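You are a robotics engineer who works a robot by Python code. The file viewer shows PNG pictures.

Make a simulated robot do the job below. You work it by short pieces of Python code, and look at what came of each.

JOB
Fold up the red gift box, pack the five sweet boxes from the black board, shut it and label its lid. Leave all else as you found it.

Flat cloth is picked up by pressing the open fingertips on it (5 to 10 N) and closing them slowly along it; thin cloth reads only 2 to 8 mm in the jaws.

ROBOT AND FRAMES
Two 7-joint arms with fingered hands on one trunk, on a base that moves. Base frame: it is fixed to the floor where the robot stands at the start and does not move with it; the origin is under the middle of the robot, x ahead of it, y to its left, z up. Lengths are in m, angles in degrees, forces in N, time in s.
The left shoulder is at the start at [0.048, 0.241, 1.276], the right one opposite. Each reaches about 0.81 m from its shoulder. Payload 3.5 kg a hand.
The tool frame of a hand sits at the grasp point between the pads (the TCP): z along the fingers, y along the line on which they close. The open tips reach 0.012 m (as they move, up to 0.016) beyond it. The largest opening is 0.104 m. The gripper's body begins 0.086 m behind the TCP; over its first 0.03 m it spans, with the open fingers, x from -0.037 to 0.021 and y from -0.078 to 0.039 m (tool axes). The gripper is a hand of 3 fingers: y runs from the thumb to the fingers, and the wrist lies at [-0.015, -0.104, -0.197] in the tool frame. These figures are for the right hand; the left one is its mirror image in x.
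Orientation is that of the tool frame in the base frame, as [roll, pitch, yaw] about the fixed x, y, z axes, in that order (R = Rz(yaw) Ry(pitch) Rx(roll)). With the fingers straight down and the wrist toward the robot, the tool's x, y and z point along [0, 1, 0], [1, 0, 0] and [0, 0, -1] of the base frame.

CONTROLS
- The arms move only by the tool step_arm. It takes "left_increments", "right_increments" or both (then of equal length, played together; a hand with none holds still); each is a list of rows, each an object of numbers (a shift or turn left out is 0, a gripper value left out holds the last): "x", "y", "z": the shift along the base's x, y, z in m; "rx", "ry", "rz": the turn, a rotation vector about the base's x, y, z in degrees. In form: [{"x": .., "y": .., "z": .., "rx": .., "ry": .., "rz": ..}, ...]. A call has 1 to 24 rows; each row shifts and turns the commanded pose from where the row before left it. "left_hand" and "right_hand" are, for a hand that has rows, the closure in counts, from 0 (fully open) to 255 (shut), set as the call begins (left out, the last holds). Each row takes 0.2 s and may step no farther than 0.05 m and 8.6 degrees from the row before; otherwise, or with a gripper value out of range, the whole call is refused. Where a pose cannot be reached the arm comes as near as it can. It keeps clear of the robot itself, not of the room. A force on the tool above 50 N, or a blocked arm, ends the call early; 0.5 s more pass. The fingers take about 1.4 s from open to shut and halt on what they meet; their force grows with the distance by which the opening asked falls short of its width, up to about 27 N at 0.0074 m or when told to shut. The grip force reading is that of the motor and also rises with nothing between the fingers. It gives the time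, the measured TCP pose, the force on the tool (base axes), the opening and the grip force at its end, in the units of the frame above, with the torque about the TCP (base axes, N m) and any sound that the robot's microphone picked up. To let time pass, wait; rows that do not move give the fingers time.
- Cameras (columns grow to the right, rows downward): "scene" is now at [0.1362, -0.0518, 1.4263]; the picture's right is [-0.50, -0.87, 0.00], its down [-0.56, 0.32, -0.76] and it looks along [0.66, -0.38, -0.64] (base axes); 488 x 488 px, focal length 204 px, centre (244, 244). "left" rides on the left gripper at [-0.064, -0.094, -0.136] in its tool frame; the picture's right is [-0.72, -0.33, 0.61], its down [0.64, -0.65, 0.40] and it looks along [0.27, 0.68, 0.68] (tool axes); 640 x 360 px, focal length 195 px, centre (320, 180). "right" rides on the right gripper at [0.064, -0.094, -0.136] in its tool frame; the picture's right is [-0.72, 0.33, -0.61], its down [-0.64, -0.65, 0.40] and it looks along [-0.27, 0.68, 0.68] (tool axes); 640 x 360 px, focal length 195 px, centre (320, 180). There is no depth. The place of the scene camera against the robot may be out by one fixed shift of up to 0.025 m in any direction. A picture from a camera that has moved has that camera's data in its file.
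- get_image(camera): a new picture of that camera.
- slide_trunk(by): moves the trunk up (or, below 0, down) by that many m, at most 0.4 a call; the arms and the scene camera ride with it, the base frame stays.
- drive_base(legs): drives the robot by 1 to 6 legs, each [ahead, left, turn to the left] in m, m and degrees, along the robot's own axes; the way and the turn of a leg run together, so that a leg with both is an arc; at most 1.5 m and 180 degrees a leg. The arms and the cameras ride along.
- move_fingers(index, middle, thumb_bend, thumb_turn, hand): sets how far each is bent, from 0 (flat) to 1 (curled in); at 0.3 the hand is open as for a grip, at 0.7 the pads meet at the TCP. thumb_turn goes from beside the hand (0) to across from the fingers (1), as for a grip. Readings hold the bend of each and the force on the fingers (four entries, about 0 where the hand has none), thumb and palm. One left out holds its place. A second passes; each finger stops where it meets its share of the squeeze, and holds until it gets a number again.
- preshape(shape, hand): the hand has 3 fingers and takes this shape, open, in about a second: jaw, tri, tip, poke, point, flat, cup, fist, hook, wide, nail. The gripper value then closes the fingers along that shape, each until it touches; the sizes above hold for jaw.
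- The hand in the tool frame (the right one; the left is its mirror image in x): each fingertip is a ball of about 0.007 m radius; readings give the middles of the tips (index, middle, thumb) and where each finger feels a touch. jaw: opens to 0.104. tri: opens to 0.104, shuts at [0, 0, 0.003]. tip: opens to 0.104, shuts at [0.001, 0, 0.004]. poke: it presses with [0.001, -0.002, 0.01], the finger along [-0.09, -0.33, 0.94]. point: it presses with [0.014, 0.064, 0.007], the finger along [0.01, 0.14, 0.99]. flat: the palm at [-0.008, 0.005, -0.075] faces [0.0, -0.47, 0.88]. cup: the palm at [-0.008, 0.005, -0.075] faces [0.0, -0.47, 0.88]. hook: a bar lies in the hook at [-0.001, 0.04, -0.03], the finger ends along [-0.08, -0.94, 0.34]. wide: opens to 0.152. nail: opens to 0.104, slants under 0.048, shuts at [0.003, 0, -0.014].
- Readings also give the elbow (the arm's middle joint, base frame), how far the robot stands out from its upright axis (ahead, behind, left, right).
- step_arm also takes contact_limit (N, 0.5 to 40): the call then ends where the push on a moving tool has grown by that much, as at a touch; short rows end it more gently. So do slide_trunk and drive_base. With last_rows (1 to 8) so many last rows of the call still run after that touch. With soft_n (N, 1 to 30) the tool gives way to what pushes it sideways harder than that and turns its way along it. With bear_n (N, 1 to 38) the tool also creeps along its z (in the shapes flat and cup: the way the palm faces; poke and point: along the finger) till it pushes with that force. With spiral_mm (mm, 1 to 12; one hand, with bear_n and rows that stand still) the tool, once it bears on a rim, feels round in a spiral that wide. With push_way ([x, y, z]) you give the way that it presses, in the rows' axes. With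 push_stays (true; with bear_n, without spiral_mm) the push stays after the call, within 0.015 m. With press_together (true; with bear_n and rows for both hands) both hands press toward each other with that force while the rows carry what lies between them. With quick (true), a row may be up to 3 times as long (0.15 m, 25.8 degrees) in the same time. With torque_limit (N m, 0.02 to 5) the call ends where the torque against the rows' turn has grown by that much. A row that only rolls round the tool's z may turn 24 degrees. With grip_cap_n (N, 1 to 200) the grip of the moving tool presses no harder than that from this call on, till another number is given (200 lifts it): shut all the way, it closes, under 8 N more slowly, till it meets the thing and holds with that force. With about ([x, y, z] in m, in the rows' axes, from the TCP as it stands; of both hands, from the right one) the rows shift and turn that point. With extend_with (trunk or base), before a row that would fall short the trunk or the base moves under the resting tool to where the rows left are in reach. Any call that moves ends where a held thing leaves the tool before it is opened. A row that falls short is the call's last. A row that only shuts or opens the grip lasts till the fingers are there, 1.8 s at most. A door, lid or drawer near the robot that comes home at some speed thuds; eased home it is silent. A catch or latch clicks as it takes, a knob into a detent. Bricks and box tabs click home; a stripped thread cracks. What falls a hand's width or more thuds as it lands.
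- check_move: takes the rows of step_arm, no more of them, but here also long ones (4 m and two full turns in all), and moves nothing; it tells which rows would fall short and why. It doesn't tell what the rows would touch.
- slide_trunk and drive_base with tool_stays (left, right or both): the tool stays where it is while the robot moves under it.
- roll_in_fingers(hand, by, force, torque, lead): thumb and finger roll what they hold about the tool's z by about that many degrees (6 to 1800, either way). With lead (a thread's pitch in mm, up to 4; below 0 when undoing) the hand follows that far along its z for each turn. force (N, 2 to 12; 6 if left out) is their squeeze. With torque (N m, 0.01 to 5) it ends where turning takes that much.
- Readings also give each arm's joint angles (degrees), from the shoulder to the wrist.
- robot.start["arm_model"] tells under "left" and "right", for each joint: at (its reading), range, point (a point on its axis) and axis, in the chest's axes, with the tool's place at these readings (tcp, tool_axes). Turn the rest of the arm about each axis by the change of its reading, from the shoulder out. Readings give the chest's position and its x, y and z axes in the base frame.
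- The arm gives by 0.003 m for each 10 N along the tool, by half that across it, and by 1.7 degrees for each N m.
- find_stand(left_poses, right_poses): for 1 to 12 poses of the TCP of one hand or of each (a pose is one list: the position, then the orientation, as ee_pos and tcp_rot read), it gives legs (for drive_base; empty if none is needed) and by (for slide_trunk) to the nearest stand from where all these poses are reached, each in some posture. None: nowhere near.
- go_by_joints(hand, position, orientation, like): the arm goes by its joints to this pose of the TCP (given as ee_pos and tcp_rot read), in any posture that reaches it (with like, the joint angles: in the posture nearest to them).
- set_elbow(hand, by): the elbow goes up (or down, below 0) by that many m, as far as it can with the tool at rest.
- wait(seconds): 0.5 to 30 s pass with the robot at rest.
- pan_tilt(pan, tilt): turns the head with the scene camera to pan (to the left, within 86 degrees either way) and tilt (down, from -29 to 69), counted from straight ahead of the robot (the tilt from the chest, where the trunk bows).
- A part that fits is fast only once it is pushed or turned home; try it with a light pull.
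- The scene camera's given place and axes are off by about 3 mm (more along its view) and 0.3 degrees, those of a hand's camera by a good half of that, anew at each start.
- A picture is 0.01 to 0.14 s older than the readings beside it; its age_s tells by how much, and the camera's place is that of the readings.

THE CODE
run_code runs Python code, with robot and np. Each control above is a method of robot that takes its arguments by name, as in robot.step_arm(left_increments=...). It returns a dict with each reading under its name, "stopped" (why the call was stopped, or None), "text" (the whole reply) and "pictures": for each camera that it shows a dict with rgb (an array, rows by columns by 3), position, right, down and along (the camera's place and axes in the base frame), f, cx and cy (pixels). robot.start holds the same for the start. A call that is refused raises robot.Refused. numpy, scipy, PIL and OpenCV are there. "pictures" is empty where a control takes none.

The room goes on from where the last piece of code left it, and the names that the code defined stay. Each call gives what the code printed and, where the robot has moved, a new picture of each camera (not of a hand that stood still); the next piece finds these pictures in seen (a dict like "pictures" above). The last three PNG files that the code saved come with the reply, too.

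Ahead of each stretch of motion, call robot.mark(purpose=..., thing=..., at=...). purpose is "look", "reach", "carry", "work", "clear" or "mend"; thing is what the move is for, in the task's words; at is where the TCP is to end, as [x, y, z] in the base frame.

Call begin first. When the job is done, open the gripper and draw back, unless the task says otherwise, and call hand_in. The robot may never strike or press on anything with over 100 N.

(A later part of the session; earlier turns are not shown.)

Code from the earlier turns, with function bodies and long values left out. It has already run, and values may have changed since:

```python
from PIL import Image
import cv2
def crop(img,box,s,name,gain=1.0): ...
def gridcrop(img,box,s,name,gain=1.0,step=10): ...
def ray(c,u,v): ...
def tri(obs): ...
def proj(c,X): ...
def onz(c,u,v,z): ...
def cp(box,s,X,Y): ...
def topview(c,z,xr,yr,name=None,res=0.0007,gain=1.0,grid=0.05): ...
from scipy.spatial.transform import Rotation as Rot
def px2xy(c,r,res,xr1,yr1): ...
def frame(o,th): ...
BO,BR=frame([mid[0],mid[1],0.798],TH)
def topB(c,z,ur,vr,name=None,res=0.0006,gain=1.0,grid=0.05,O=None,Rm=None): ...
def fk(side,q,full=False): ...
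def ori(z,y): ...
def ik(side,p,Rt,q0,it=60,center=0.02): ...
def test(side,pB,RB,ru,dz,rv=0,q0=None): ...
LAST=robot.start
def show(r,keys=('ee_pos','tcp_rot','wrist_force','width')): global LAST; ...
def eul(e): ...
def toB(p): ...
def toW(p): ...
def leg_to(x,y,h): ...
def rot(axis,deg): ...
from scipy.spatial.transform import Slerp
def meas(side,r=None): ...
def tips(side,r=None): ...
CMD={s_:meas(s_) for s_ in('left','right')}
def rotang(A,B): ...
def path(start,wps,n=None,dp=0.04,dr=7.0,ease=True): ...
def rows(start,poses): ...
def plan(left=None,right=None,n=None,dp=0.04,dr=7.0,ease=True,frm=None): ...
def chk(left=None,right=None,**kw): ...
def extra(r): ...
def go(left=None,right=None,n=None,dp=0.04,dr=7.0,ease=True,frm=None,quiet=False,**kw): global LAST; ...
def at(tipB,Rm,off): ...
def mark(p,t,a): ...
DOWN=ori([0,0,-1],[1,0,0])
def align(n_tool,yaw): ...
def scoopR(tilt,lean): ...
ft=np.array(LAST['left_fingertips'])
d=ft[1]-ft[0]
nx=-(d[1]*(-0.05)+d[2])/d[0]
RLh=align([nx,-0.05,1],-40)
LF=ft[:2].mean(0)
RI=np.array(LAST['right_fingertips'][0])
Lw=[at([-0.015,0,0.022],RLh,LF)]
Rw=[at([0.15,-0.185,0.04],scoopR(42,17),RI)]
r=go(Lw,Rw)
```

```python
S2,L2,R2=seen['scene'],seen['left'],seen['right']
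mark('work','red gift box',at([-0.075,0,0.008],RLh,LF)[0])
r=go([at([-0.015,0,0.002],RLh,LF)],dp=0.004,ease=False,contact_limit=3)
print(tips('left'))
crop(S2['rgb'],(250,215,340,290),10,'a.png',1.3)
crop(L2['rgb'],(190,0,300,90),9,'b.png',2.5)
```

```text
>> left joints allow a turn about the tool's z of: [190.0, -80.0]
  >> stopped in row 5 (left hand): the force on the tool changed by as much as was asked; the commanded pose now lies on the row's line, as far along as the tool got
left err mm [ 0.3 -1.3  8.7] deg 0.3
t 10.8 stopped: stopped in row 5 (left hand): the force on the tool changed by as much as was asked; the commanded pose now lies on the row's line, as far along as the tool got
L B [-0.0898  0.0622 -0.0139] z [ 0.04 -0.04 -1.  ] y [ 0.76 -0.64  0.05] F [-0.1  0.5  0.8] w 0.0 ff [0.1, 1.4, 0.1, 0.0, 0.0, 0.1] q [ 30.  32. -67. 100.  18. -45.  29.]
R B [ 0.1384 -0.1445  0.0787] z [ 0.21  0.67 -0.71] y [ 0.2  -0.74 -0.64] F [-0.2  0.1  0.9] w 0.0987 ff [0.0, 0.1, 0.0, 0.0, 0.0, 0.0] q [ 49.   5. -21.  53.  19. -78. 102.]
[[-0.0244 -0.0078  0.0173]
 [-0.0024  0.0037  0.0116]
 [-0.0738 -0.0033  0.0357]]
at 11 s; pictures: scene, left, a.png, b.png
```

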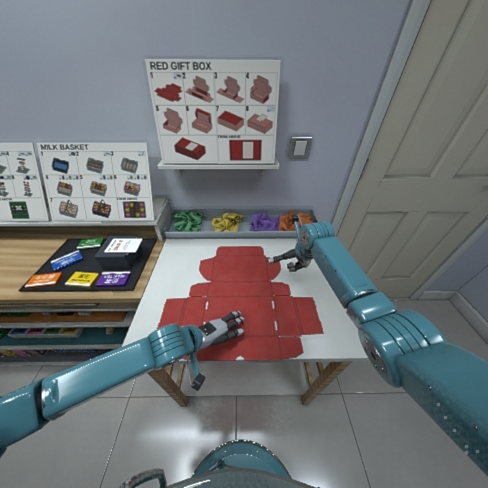

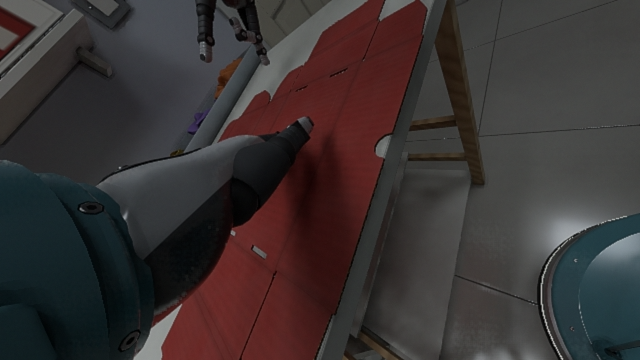

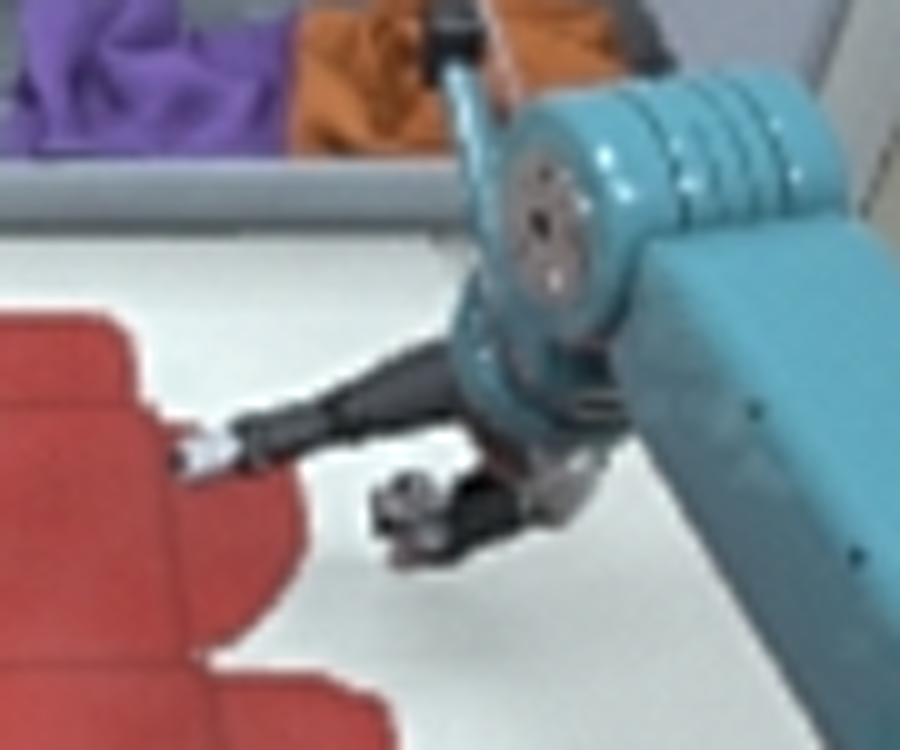

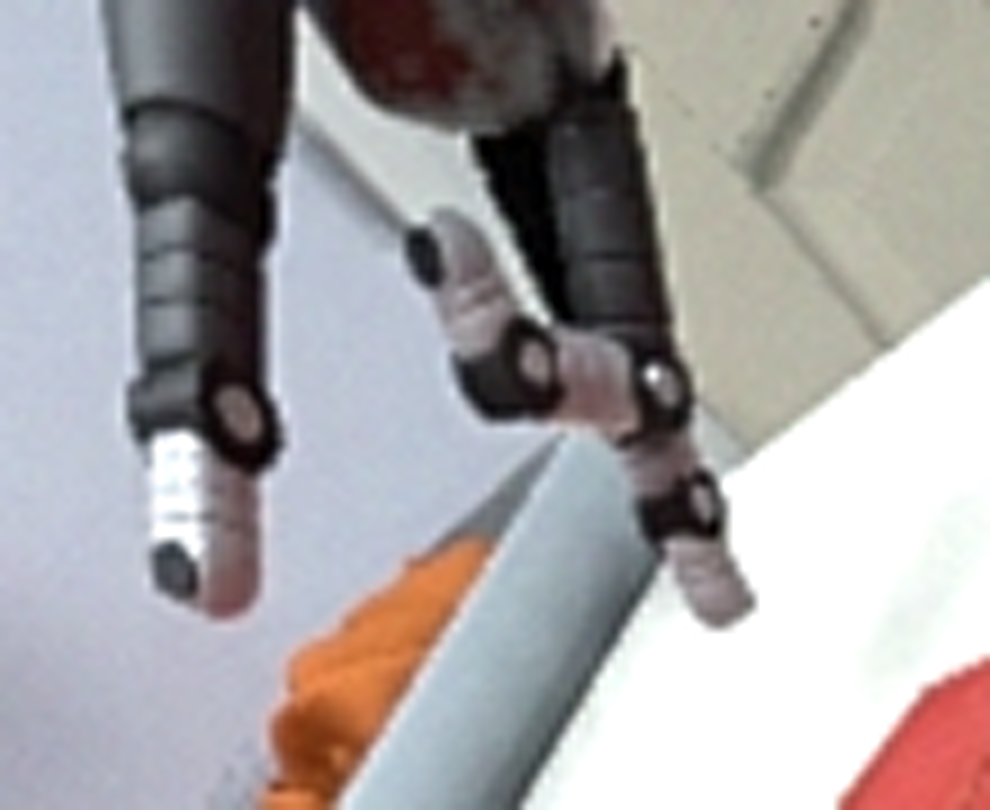

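```python
print(LAST['left_fingertips'],LAST['left_bend'])
p,Rm=CMD['left']
r=go([(p+[0,0,-0.008],Rm)],dp=0.002,ease=False,contact_limit=6)
print(tips('left'),r['left_fingertips'],r['left_bend'])
```

```text
[[-0.0116, 0.0967, -0.026], [0.0114, 0.1058, -0.0198], [-0.04, 0.057, -0.0464]] [0.0, 0.0, 0.7, 0.0]
  >> left joints allow a turn about the tool's z of: [180.0, -80.0]
left err mm [0.5 2.  3.2] deg 1.0
t 12.2 stopped: None
L B [-0.0893  0.0642 -0.0187] z [ 0.05 -0.05 -1.  ] y [ 0.76 -0.64  0.07] F [-0.5  0.1  4.8] w 0.0962 ff [0.0, 5.3, 0.0, 0.1, 0.1, 0.0] q [ 29.  32. -67.  99.  16. -43.  29.]
R B [ 0.1382 -0.1443  0.0788] z [ 0.21  0.67 -0.71] y [ 0.2  -0.74 -0.64] F [-0.5  0.3 -0.8] w 0.0987 ff [0.0, 0.0, 0.1, 0.0, 0.0, 0.1] q [ 49.   5. -21.  53.  19. -78. 102.]
[[-0.0244 -0.0057  0.0129]
 [-0.0012  0.0036  0.0112]
 [-0.0738 -0.0007  0.0318]] [[-0.012, 0.0966, -0.0247], [0.0101, 0.1083, -0.0222], [-0.04, 0.057, -0.0464]] [0.0, 0.0, 0.7, 0.0]
at 12 s; pictures: scene, left
```

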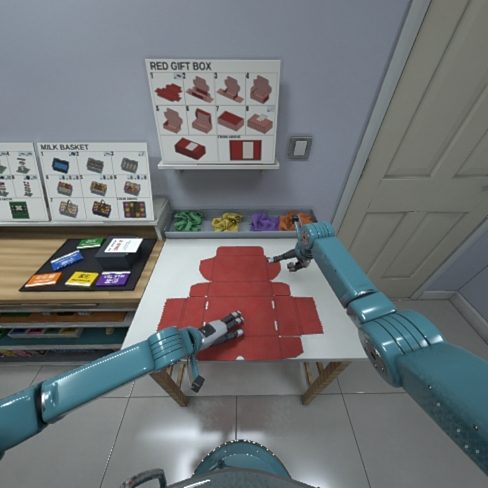

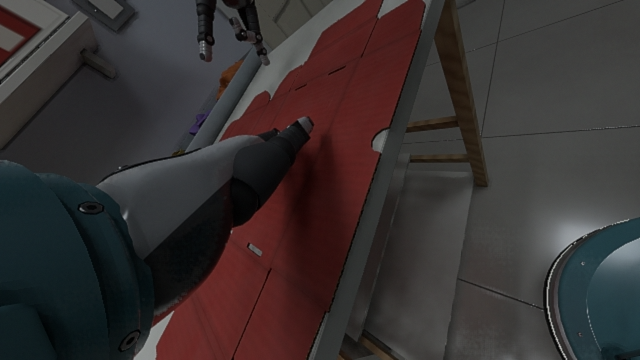

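```python
p,Rm=CMD['left']
r=go([(p+[-0.004,0,-0.002],Rm),(p+[-0.06,0,-0.002],Rm)],dp=0.008)
print(tips('left'),r['left_fingertips'])
im=robot.get_image(camera='right');R3=im['pictures']['right']
topB(R3,0.003,(-0.12,0.33),(-0.3,0.2),'a.png',res=0.0005,gain=1.2)
```

```text
>> left joints allow a turn about the tool's z of: [50.0, -80.0]
left err mm [3.8 0.7 4.9] deg 1.7
t 14.5 stopped: None
L B [-0.146   0.0629 -0.019 ] z [ 0.06 -0.05 -1.  ] y [ 0.77 -0.64  0.08] F [2.9 0.7 7.5] w 0.0962 ff [0.0, 8.1, 0.0, 0.0, 0.1, 0.0] q [ 20.  34. -66. 108.   6. -46.  34.]
R B [ 0.1385 -0.1445  0.0787] z [ 0.21  0.67 -0.71] y [ 0.2  -0.74 -0.64] F [0.4 0.3 0.6] w 0.0987 ff [0.0, 0.1, 0.1, 0.0, 0.0, 0.0] q [ 49.   5. -21.  53.  19. -78. 102.]
[[-0.0811 -0.0064  0.0136]
 [-0.0592  0.0037  0.0098]
 [-0.1306 -0.0016  0.0321]] [[-0.012, 0.0966, -0.0247], [0.0097, 0.1067, -0.0202], [-0.04, 0.057, -0.0464]]
at 14 s; pictures: scene, left, a.png
```

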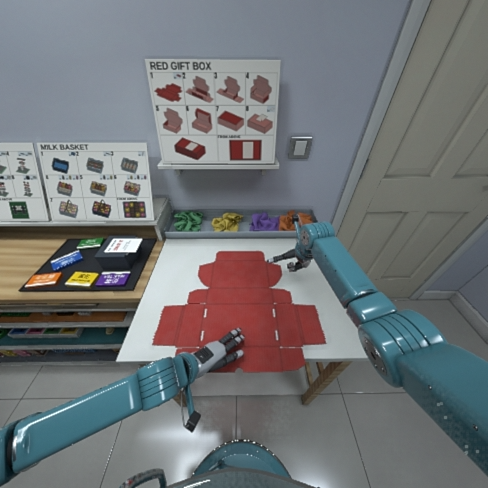

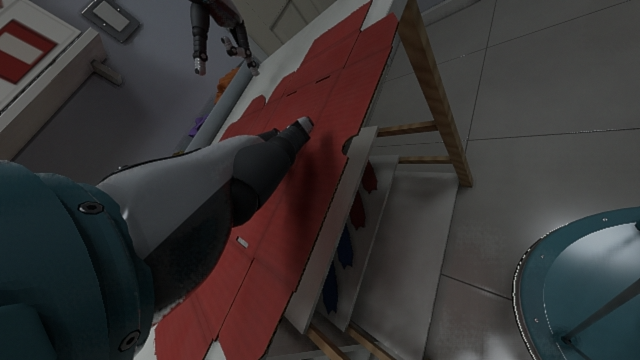

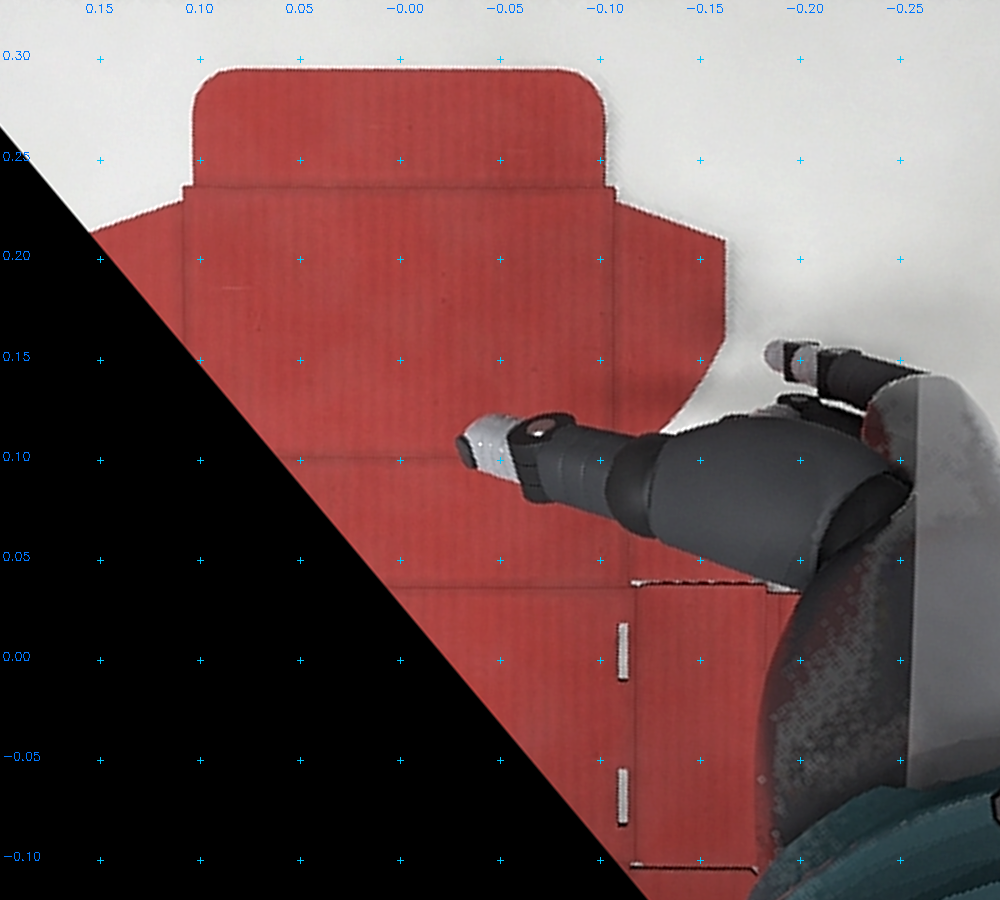

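```python
def camB(c):
    c2=dict(c);c2['position']=toB(c['position'])
    for k in('right','down','along'):c2[k]=BR.T@c[k]
    return c2
def camT(c,pose):
    c2=camB(c);p,Rm=pose;c2['position']=Rm.T@(c2['position']-p)
    for k in('right','down','along'):c2[k]=Rm.T@c2[k]
    return c2
def sideview(c,pose,x0,name,yr=(-0.09,0.09),zr=(-0.11,0.03),res=0.0002,gain=2.0):
    ct=camT(c,pose)
    Z,Y=np.meshgrid(np.arange(zr[0],zr[1],res),np.arange(yr[0],yr[1],res),indexing='ij')
    uv=proj(ct,np.stack([np.full_like(Y,x0),Y,Z],-1)).astype(np.float32)-0.5
    im=np.ascontiguousarray(np.clip(cv2.remap(c['rgb'],uv[...,0],uv[...,1],cv2.INTER_CUBIC)*gain,0,255).astype(np.uint8))
    for y in np.arange(np.ceil(yr[0]/0.02)*0.02,yr[1],0.02):
        cv2.putText(im,'%.2f'%y,(int((y-yr[0])/res)-15,12),0,0.4,(0,120,255),1)
        for z in np.arange(np.ceil(zr[0]/0.02)*0.02,zr[1],0.02):
            cv2.drawMarker(im,(int((y-yr[0])/res),int((z-zr[0])/res)),(0,255,255),cv2.MARKER_CROSS,7,1)
            cv2.putText(im,'%.2f'%z,(2,int((z-zr[0])/res)),0,0.4,(0,120,255),1)
    Image.fromarray(im).save(name)
sideview(seen['left'],meas('right'),0.001,'a.png',gain=2.6)
sideview(R3,meas('right'),0.001,'b.png',gain=1.5)
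```

```text
at 14 s; pictures: a.png, b.png
```

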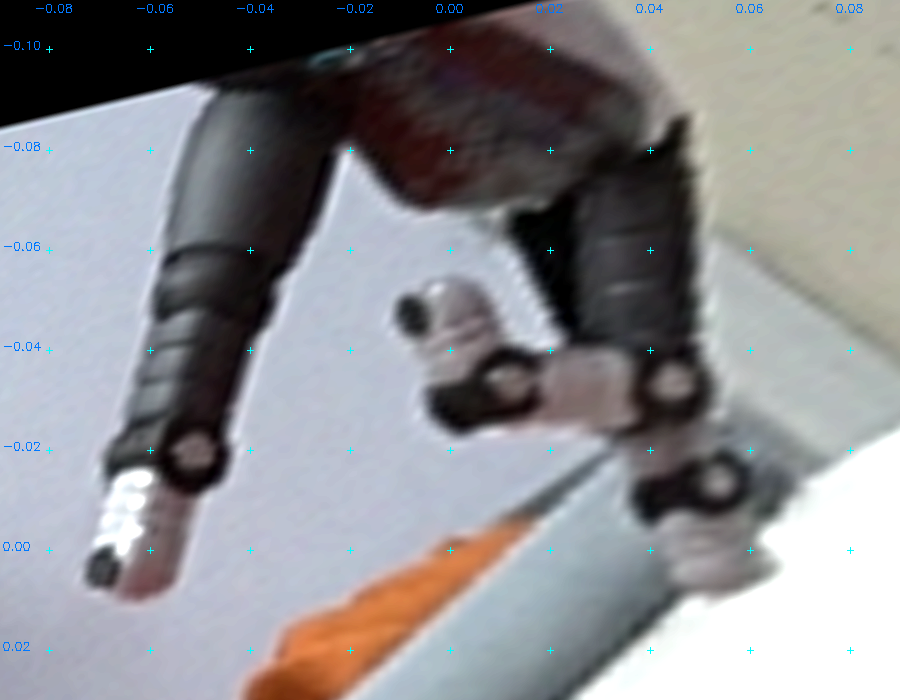

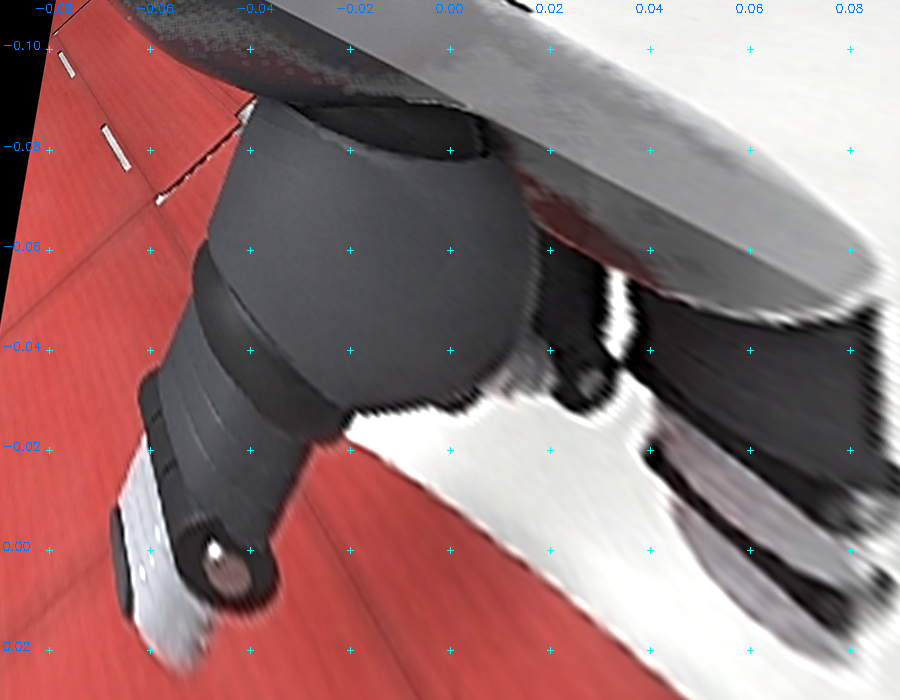

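```python
RS=scoopR(35,15)
Rw=[at([0.175,-0.178,0.03],RS,[0.002,0.022,0.0])]
mark('reach','red gift box',Rw[0][0])
r=go(right=Rw,n=6,right_hand=180)
print(r['right_fingertips'],r['right_bend'],tips('right'))
im=robot.get_image(camera='left');Lc=im['pictures']['left']
sideview(Lc,meas('right'),0.001,'a.png',gain=2.6)
```

```text
>> right hand out of reach, approached as far as the arm can: row 5 (row 5: the arm is stretched; short by 0.004 m and 0.0 degrees)
  >> right joints allow a turn about the tool's z of: [0.0, -70.0]
right err mm [-5.3  1.9  6.3] deg 1.3
t 16.1 stopped: None
L B [-0.1471  0.0625 -0.0188] z [ 0.07 -0.06 -1.  ] y [ 0.76 -0.64  0.09] F [ 1.5 -0.9  9.3] w 0.0962 ff [0.1, 9.4, 0.0, 0.0, 0.1, 0.0] q [ 20.  34. -66. 108.   6. -46.  34.]
R B [ 0.1645 -0.1581  0.048 ] z [ 0.21  0.59 -0.78] y [ 0.16 -0.81 -0.57] F [ 0.1 -0.1  0.1] w 0.032 ff [0.1, 0.0, 0.0, 0.1, 0.0, 0.1] q [ 66.  -3. -19.  13.  13. -59.  98.]
[[0.0023, 0.0221, -0.0137], [-0.0083, -0.0042, -0.0463], [0.002, -0.0241, -0.0152]] [0.7, 0.93, 0.5, 1.0] [[ 0.1674 -0.184   0.0467]
 [ 0.146  -0.182   0.0842]
 [ 0.1594 -0.1476  0.0741]]
at 16 s; pictures: scene, right, a.png
```

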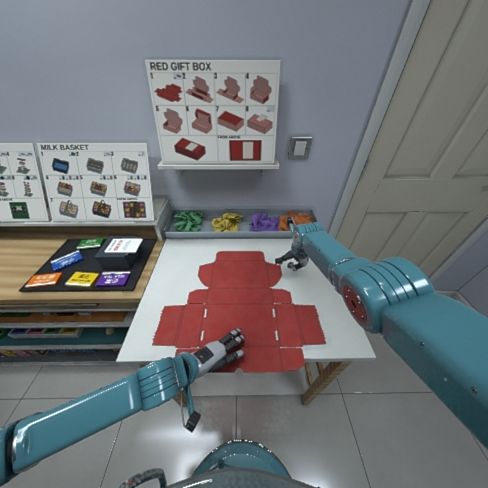

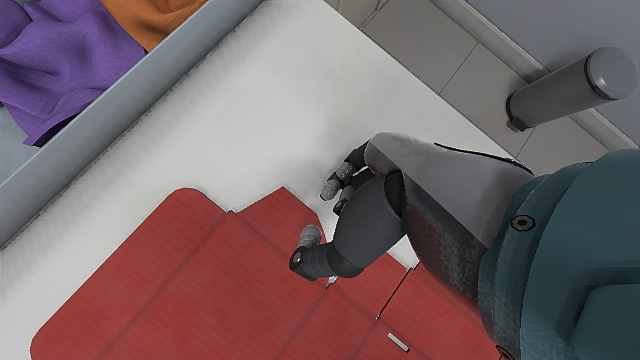

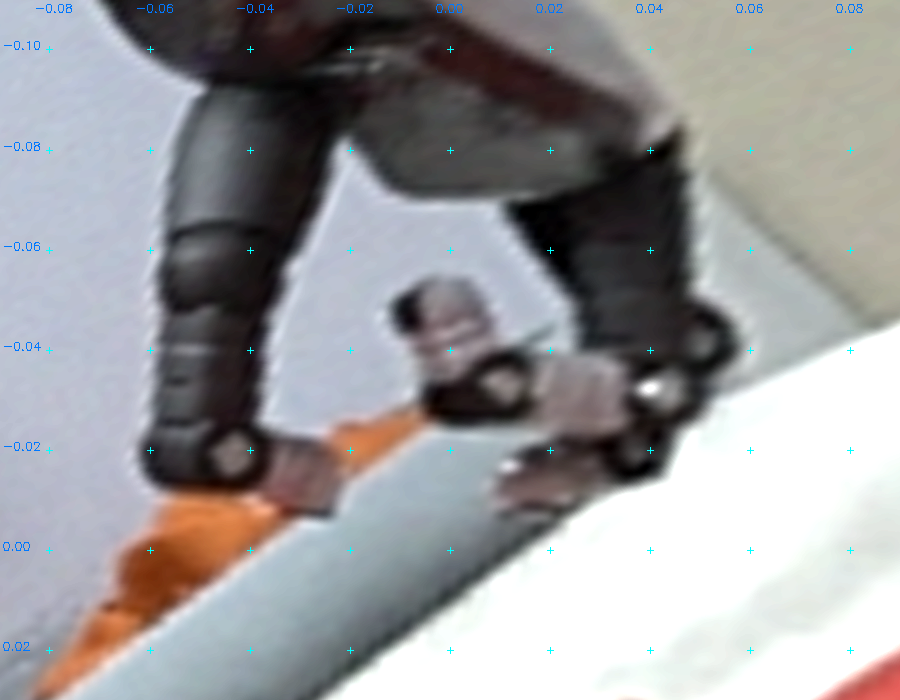

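```python
for ru,dz in((-0.49,-0.08),(-0.49,-0.12),(-0.45,-0.06),(-0.43,-0.05)):
    print(ru,dz)
    for tilt,lean in((35,5),(35,12),(25,8),(45,8)):
        Rm=scoopR(tilt,lean)
        print(' ',tilt,lean,*test('right',at([0.168,-0.175,0.009],Rm,[0.002,0.041,-0.003])[0],Rm,ru,dz,q0=LAST['right_joint angles']))
    print('  L',*test('left',*meas('left'),ru,dz,q0=LAST['left_joint angles']))
```

```text
-0.49 -0.08
  35 5 [ 70.  -3. -23.  23.  16. -82. 102.] 0.014 0.8 20 [-0.16 -0.21  0.3 ]
  35 12 [ 63.   0. -27.  35.  18. -80. 106.] 0.0 0.0 23 [-0.17 -0.23  0.26]
  25 8 [ 78. -11. -27.   2.   9. -71. 107.] 0.011 0.5 0 [-0.15 -0.17  0.34]
  45 8 [ 71.  -0. -18.  18.  24. -75.  94.] 0.0 0.0 16 [-0.16 -0.23  0.3 ]
  L [ 23.  38. -63. 124.  12. -60.  33.] 0.0 0.0 20 [-0.35  0.41  0.16]
-0.49 -0.12
  35 5 [ 81.  -6. -23.   6.  18. -77.  99.] 0.004 0.3 4 [-0.15 -0.2   0.31]
  35 12 [ 64.   2. -28.  43.  19. -88. 107.] 0.0 0.0 25 [-0.17 -0.24  0.23]
  25 8 [ 78.  -9. -29.  11.  11. -79. 107.] 0.001 0.1 9 [-0.15 -0.18  0.3 ]
  45 8 [ 68.   3. -22.  33.  27. -85.  99.] 0.0 0.0 26 [-0.16 -0.24  0.25]
  L [ 27.  39. -62. 130.  16. -66.  35.] 0.0 0.0 14 [-0.33  0.41  0.13]
-0.45 -0.06
  35 5 [ 59.   2. -28.  41.  20. -88. 107.] 0.0 0.0 25 [-0.14 -0.24  0.27]
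  35 12 [ 51.   5. -27.  56.  17. -87. 110.] 0.0 0.0 28 [-0.17 -0.25  0.23]
  25 8 [ 58.  -1. -32.  42.  11. -89. 113.] 0.0 0.0 22 [-0.15 -0.22  0.26]
  45 8 [ 54.   7. -23.  50.  28. -86. 103.] 0.0 0.0 29 [-0.16 -0.26  0.24]
  L [ 16.  39. -64. 126.   4. -58.  35.] 0.0 0.0 18 [-0.34  0.41  0.17]
-0.43 -0.05
  35 5 [ 54.   4. -28.  51.  20. -91. 109.] 0.0 0.0 24 [-0.14 -0.25  0.25]
  35 12 [ 46.   6. -27.  64.  16. -90. 111.] 0.0 0.0 25 [-0.16 -0.26  0.22]
  25 8 [ 53.   1. -32.  52.   9. -92. 114.] 0.0 0.0 23 [-0.14 -0.23  0.24]
  45 8 [ 49.   9. -24.  59.  28. -88. 105.] 0.0 0.0 27 [-0.15 -0.27  0.23]
  L [ 12.  39. -64. 126.  -0. -57.  36.] 0.0 0.0 18 [-0.34  0.41  0.18]
at 16 s; pictures: none, as the robot has not moved
```

```python
mark('reach','red gift box',at([0.17,-0.18,0.02],scoopR(35,12),[0.002,0.041,-0.003])[0])
r=robot.slide_trunk(by=-0.10,tool_stays='both');extra(r);show(r);print(r['chest position'],r['chest axes'])
CMD['right']=meas('right')
RS=scoopR(35,12)
r=go(right=[at([0.17,-0.18,0.022],RS,[0.002,0.041,-0.003])],n=5,right_hand=88)
print(r['right_fingertips'],r['right_bend'],tips('right'))
im=robot.get_image(camera='left');Lc=im['pictures']['left']
sideview(Lc,meas('right'),0.001,'a.png',gain=2.6)
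```

```text
t 18.2 stopped: None
L B [-0.1472  0.063  -0.0189] z [ 0.06 -0.06 -1.  ] y [ 0.77 -0.64  0.09] F [1.9 0.1 8.7] w 0.0962 ff [0.0, 8.8, 0.0, 0.1, 0.0, 0.0] q [ 26.  39. -63. 131.  10. -65.  35.]
R B [ 0.1657 -0.1579  0.0494] z [ 0.21  0.59 -0.78] y [ 0.16 -0.81 -0.57] F [0.1 0.8 0. ] w 0.0308 ff [0.0, 0.1, 0.0, 0.0, 0.1, 0.0] q [ 58.   6. -22.  62.  16. -93. 106.]
[0.1273, -0.4068, 1.1776] [[0.9835, 0.1007, -0.1502], [-0.1018, 0.9948, 0.0], [0.1494, 0.0153, 0.9887]]
  >> right joints allow a turn about the tool's z of: [20.0, -100.0]
right err mm [ 0.3 -0.  -2.1] deg 0.2
t 19.7 stopped: None
L B [-0.1473  0.0629 -0.0191] z [ 0.06 -0.06 -1.  ] y [ 0.76 -0.64  0.09] F [1.8 0.6 9.3] w 0.0962 ff [0.1, 8.9, 0.0, 0.0, 0.0, 0.0] q [ 26.  39. -63. 131.  10. -65.  35.]
R B [ 0.164  -0.1447  0.0401] z [ 0.17  0.57 -0.8 ] y [ 0.12 -0.82 -0.56] F [-0.1 -0.5 -0.1] w 0.0674 ff [0.0, 0.1, 0.0, 0.0, 0.0, 0.0] q [ 61.   3. -23.  56.  15. -94. 107.]
[[0.0001, 0.0413, 0.0008], [-0.0083, -0.0042, -0.0463], [-0.0003, -0.0416, 0.0]] [0.45, 0.93, 0.41, 1.0] [[ 0.1691 -0.1781  0.0163]
 [ 0.1477 -0.1679  0.0779]
 [ 0.1588 -0.1107  0.0634]]
at 20 s; pictures: scene, right, a.png
```

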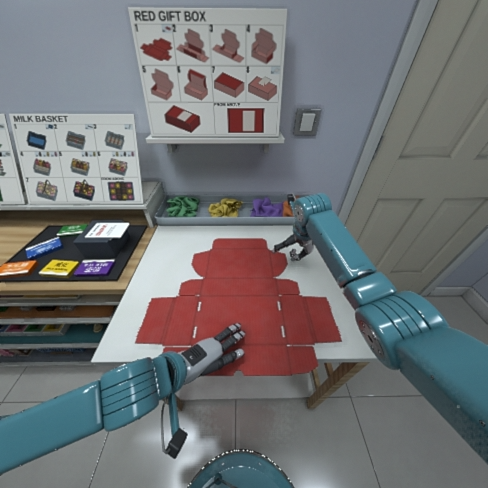

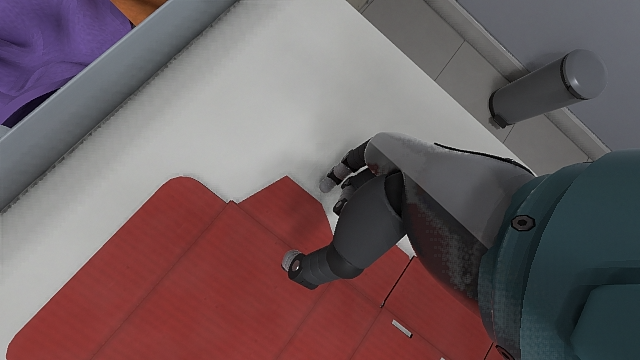

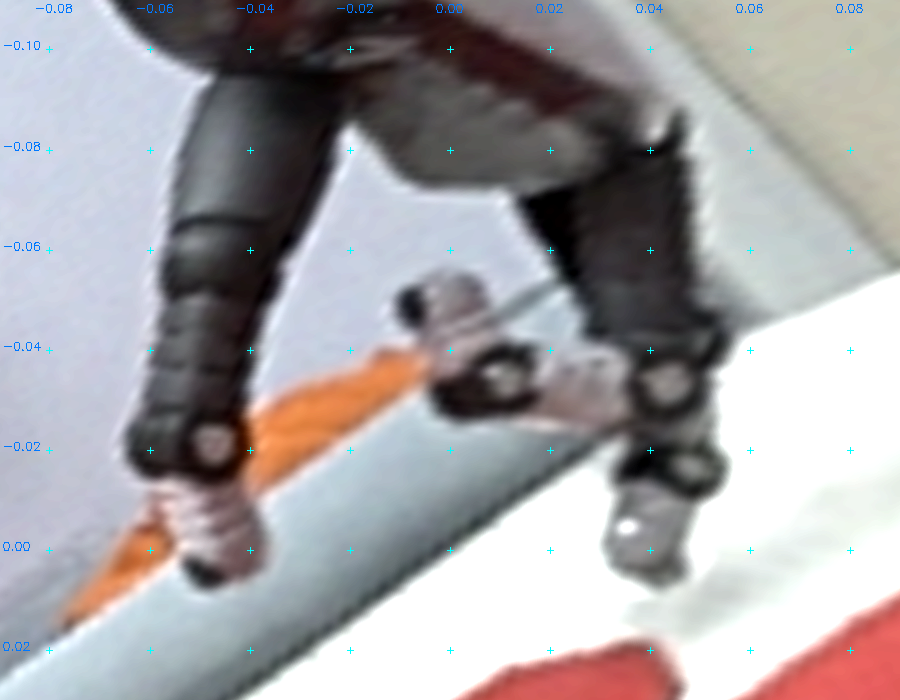

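```python
p,Rm=CMD['right']
mark('reach','red gift box',p+[0,0,-0.008])
r=go(right=[(p+[0,0,-0.014],Rm)],dp=0.002,ease=False,contact_limit=2.5,right_hand=100)
print(r['right_fingertips'],r['right_bend'],tips('right'))
```

```text
>> right joints allow a turn about the tool's z of: [20.0, -90.0]
right err mm [-1.8  1.2 -0.9] deg 0.1
t 21.8 stopped: None
L B [-0.1471  0.0627 -0.0199] z [ 0.06 -0.05 -1.  ] y [ 0.77 -0.64  0.08] F [ 3.2 -1.4  8.3] w 0.0962 ff [0.0, 7.9, 0.0, 0.0, 0.0, 0.1] q [ 26.  39. -63. 131.  10. -65.  35.]
R B [ 0.1618 -0.1435  0.0273] z [ 0.17  0.57 -0.8 ] y [ 0.12 -0.82 -0.56] F [-0.2  0.2  2.2] w 0.0629 ff [2.4, 0.0, 0.1, 0.0, 0.0, 0.0] q [ 60.   3. -23.  54.  14. -91. 107.]
[[-0.0002, 0.0373, -0.0038], [-0.0083, -0.0042, -0.0463], [-0.0006, -0.0391, -0.0032]] [0.49, 0.93, 0.39, 1.0] [[ 0.1654 -0.1762  0.0094]
 [ 0.1454 -0.1666  0.0651]
 [ 0.156  -0.1133  0.0517]]
at 22 s; pictures: scene, right
```

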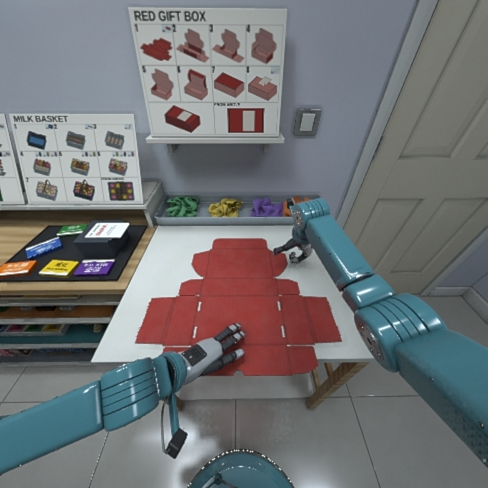

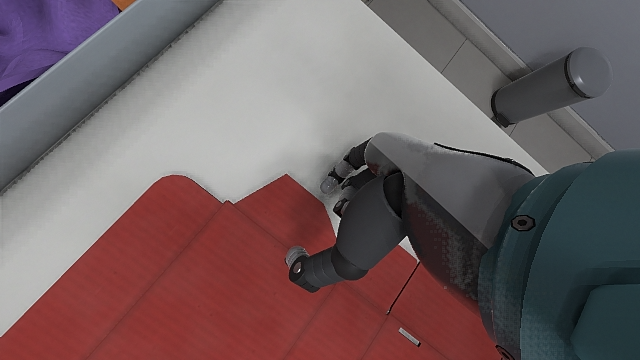

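```python
p,Rm=CMD['right']
mark('work','red gift box',p+[0.005,0.018,0])
r=go(right=[(p+[0.005,0.018,0],Rm)],dp=0.002,ease=False,contact_limit=4)
print(r['right_fingertips'],r['right_bend'],tips('right'))
Rc=robot.get_image(camera='right')['pictures']['right'];Lc=robot.get_image(camera='left')['pictures']['left']
crop(Rc['rgb'],(270,140,380,240),9,'a.png',1.4)
u,v=proj(camB(Lc),tips('right')[0]).astype(int)
crop(Lc['rgb'],(u-45,max(v-40,0),u+55,v+50),10,'b.png',2.2)
```

```text
>> right joints allow a turn about the tool's z of: [20.0, -100.0]
  >> stopped in row 9 (right hand): the force on the tool changed by as much as was asked; the commanded pose now lies on the row's line, as far along as the tool got
right err mm [-1.6 -6.7 -0.7] deg 0.4
t 24.1 stopped: stopped in row 9 (right hand): the force on the tool changed by as much as was asked; the commanded pose now lies on the row's line, as far along as the tool got
L B [-0.1461  0.0602 -0.0158] z [ 0.08 -0.07 -0.99] y [ 0.76 -0.64  0.11] F [ 1.2 -0.6  5.1] w 0.0962 ff [0.0, 5.3, 0.1, 0.0, 0.0, 0.1] q [ 25.  39. -63. 131.   9. -64.  36.]
R B [ 0.1671 -0.1334  0.0275] z [ 0.17  0.57 -0.81] y [ 0.12 -0.82 -0.56] F [ 0.4 -0.1  2.3] w 0.0636 ff [2.6, 0.0, 0.0, 0.1, 0.0, 0.0] q [ 61.   1. -24.  52.  14. -90. 107.]
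[[-0.0002, 0.0372, -0.0021], [-0.0083, -0.0042, -0.0463], [-0.0006, -0.0391, -0.0032]] [0.48, 0.93, 0.39, 1.0] [[ 0.171  -0.1652  0.0085]
 [ 0.1506 -0.1562  0.0654]
 [ 0.1613 -0.103   0.0517]]
at 24 s; pictures: scene, right, left, a.png, b.png
```

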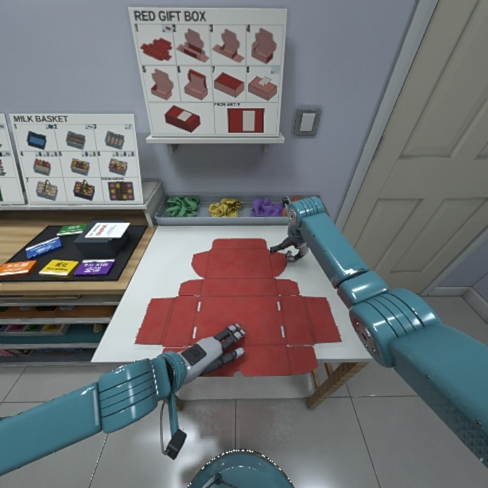

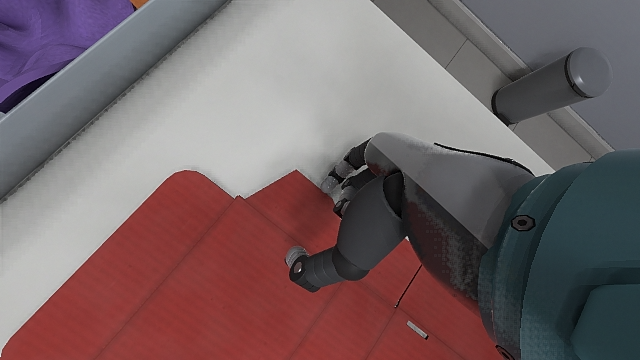

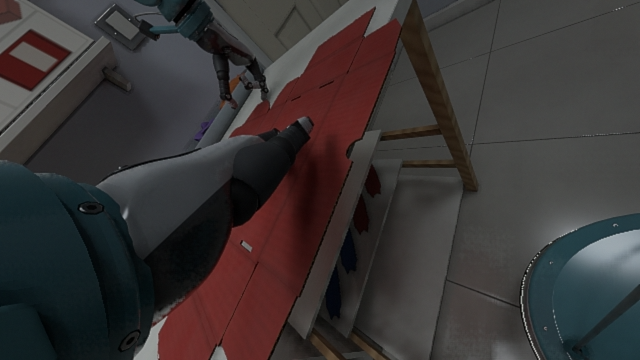

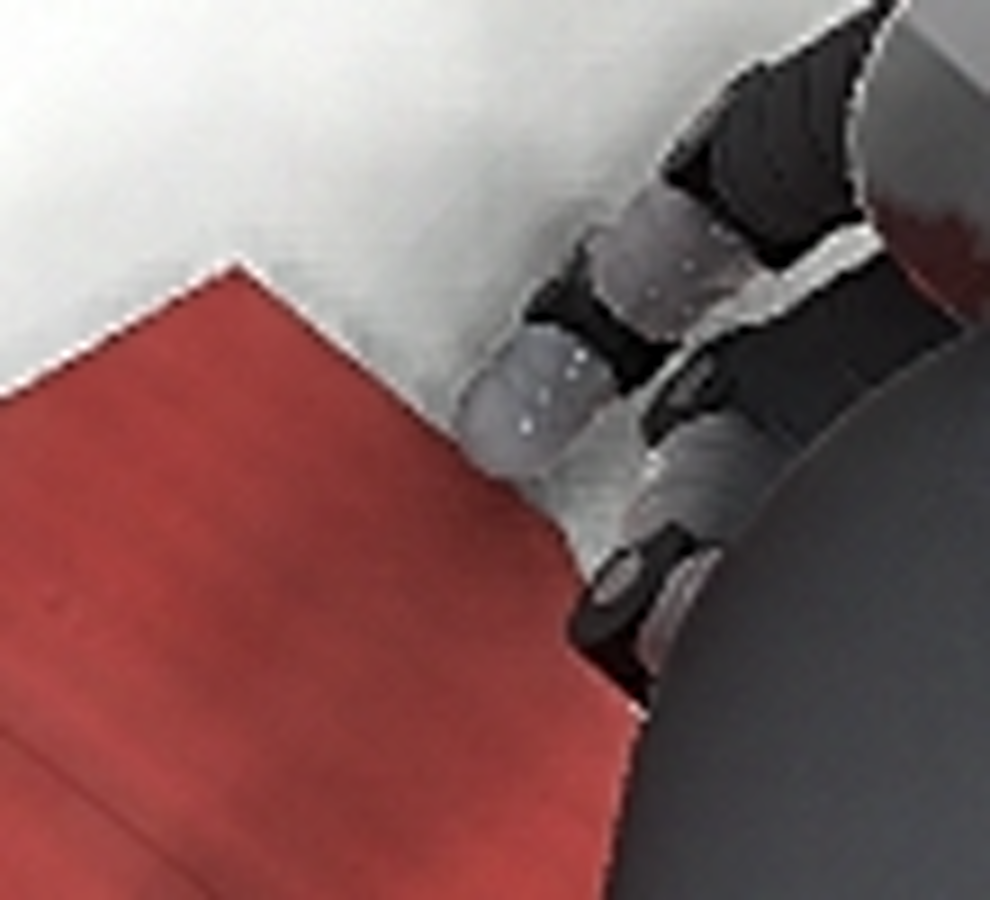

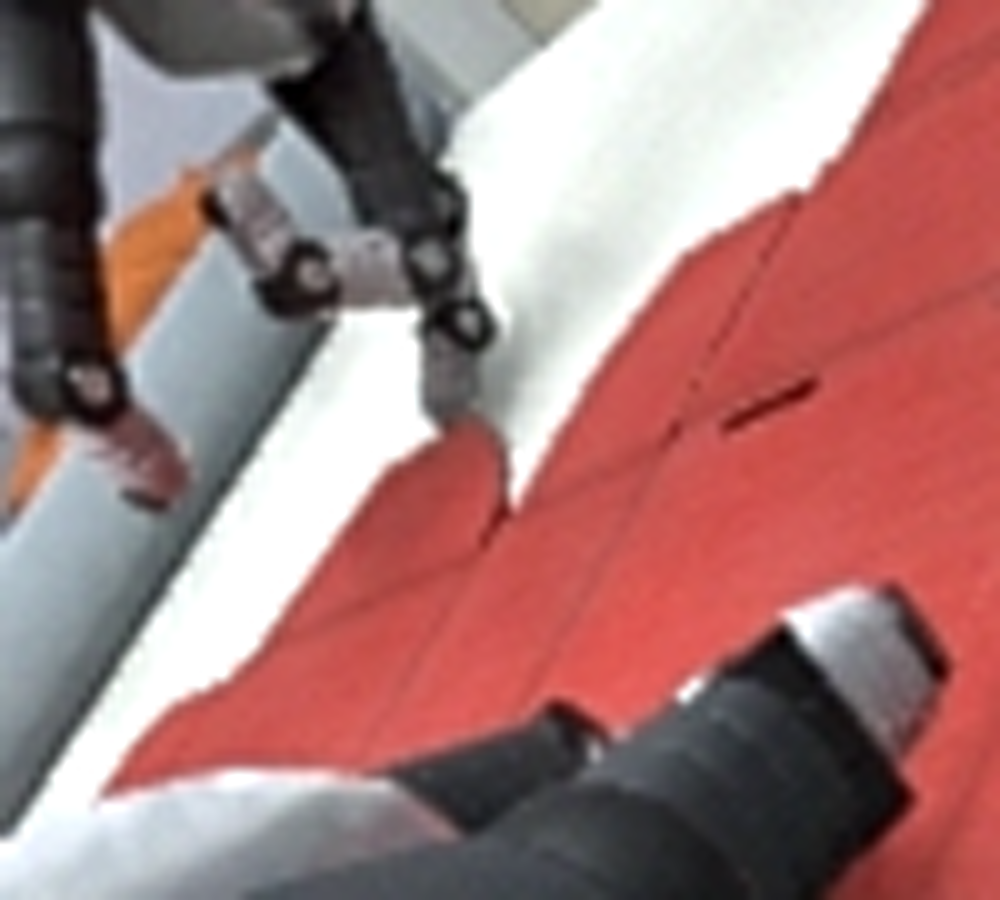

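```python
a=topB(R3,0.003,(0.0,0.32),(-0.24,0.02),None,res=0.0004,gain=1.2)
b=topB(Rc,0.003,(0.0,0.32),(-0.24,0.02),None,res=0.0004,gain=1.2)
Image.fromarray(np.hstack([a,b])).save('a.png')
sideview(Lc,meas('right'),0.001,'b.png',yr=(0.0,0.08),zr=(-0.04,0.03),res=0.0001,gain=2.4)
```

```text
at 24 s; pictures: a.png, b.png
```

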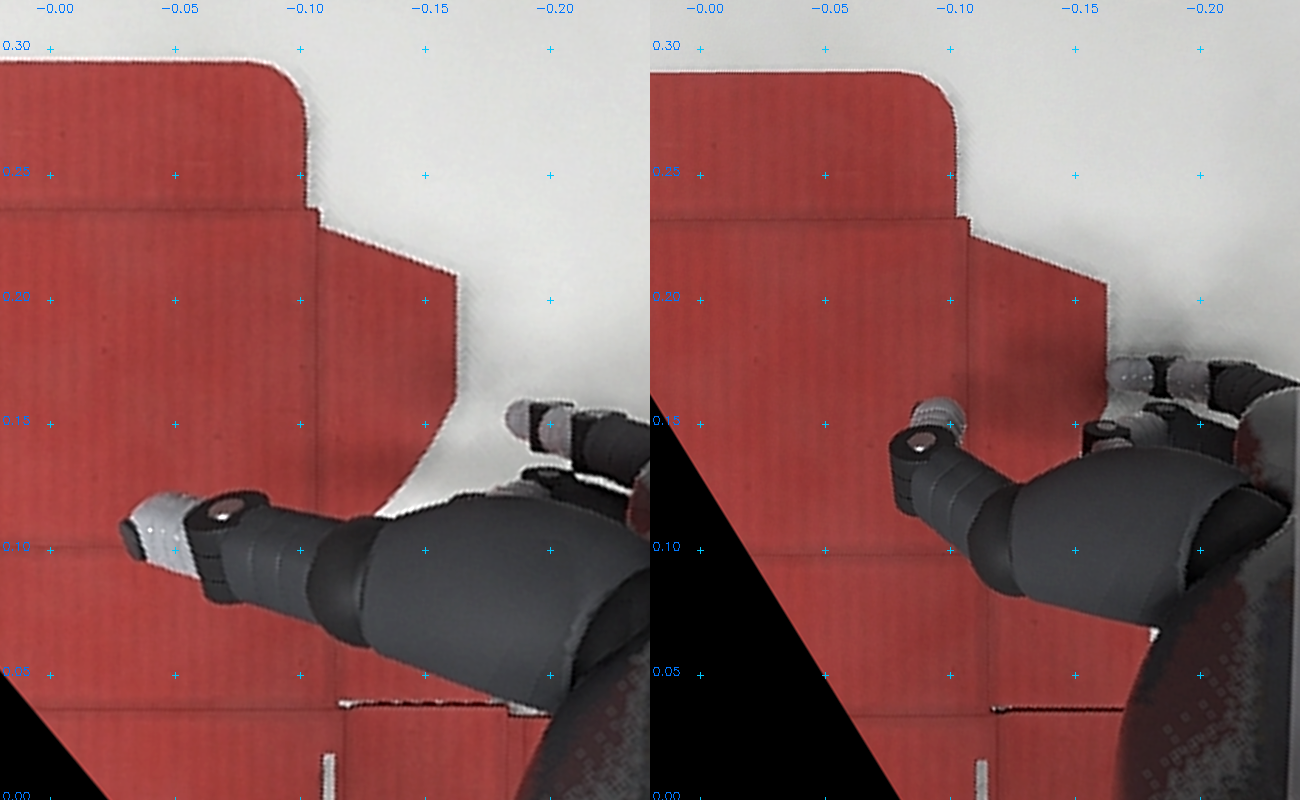

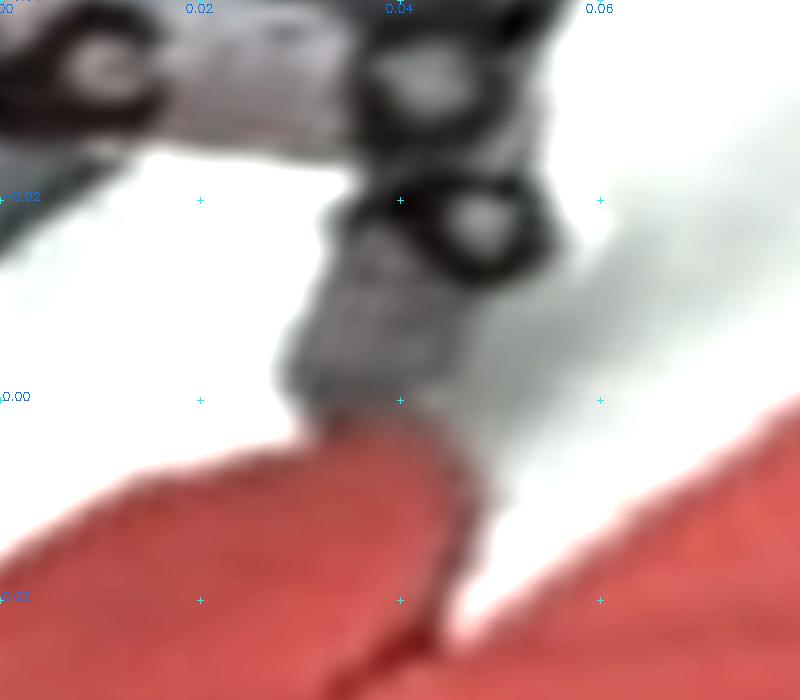

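```python
CMD['left']=meas('left');pl,Rl=CMD['left'];p,Rm=CMD['right']
mark('work','red gift box',p+[0,0.006,0.012])
r=go(left=[(pl+[0,0,-0.004],Rl)],right=[(p+[0,0.003,0.0],Rm)],n=3,ease=False)
print(r['right_fingertips'],tips('right'))
r=go(right=[(p+[0,0.006,0.012],Rm)],n=5,ease=False)
print(r['right_fingertips'],tips('right'))
def zoom(cam,X,name,h=50,s_=10,gain=None,c=None):
    c=robot.get_image(camera=cam)['pictures'][cam] if c is None else c
    u,v=proj(camB(c),np.array(X)).astype(int);H_,W_=c['rgb'].shape[:2]
    g={'left':2.2,'right':1.35,'scene':1.3}[cam] if gain is None else gain
    x0=int(np.clip(u-h,0,W_-2*h));y0=int(np.clip(v-h,0,H_-2*h))
    crop(c['rgb'],(x0,y0,x0+2*h,y0+2*h),s_,name,g);return c
Rc=zoom('right',tips('right')[0],'a.png',s_=8);Lc=zoom('left',tips('right')[0],'b.png',s_=8)
```

```text
>> left joints allow a turn about the tool's z of: [280.0, -90.0]
  >> right joints allow a turn about the tool's z of: [20.0, -100.0]
left err mm [-0.8  1.5 -0.4] deg 0.2
right err mm [-0.6 -2.1 -0.2] deg 0.4
t 25.2 stopped: None
L B [-0.147   0.0617 -0.0202] z [ 0.09 -0.07 -0.99] y [ 0.76 -0.64  0.11] F [-1.7  1.1  5.8] w 0.0962 ff [0.0, 5.8, 0.0, 0.1, 0.1, 0.0] q [ 25.  39. -63. 131.   8. -63.  36.]
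R B [ 0.1665 -0.1325  0.0273] z [ 0.17  0.56 -0.81] y [ 0.12 -0.83 -0.55] F [ 0.2 -1.5  4.6] w 0.0632 ff [5.2, 0.0, 0.0, 0.0, 0.0, 0.1] q [ 61.   1. -24.  51.  13. -90. 108.]
[[-0.0004, 0.0384, -0.0024], [-0.0083, -0.0042, -0.0463], [-0.0006, -0.0391, -0.0032]] [[ 0.1702 -0.1656  0.0081]
 [ 0.1499 -0.1551  0.0653]
 [ 0.1607 -0.102   0.0513]]
  >> right joints allow a turn about the tool's z of: [20.0, -100.0]
right err mm [-1.3 -0.1 -0.7] deg 0.2
t 26.7 stopped: None
L B [-0.1463  0.0615 -0.0208] z [ 0.08 -0.07 -0.99] y [ 0.76 -0.64  0.1 ] F [-1.   1.   5.2] w 0.0962 ff [0.1, 4.6, 0.0, 0.0, 0.0, 0.1] q [ 25.  39. -63. 130.   9. -63.  35.]
R B [ 0.1658 -0.1275  0.0388] z [ 0.17  0.57 -0.81] y [ 0.12 -0.82 -0.56] F [-0.6 -0.4 -0.4] w 0.0632 ff [0.0, 0.0, 0.1, 0.0, 0.0, 0.0] q [ 62.   1. -23.  53.  13. -92. 108.]
[[-0.0005, 0.038, -0.0037], [-0.0083, -0.0042, -0.0463], [-0.0006, -0.0391, -0.0032]] [[ 0.1692 -0.1609  0.0206]
 [ 0.1495 -0.1504  0.0767]
 [ 0.1601 -0.0972  0.063 ]]
at 27 s; pictures: scene, right, left, a.png, b.png
```

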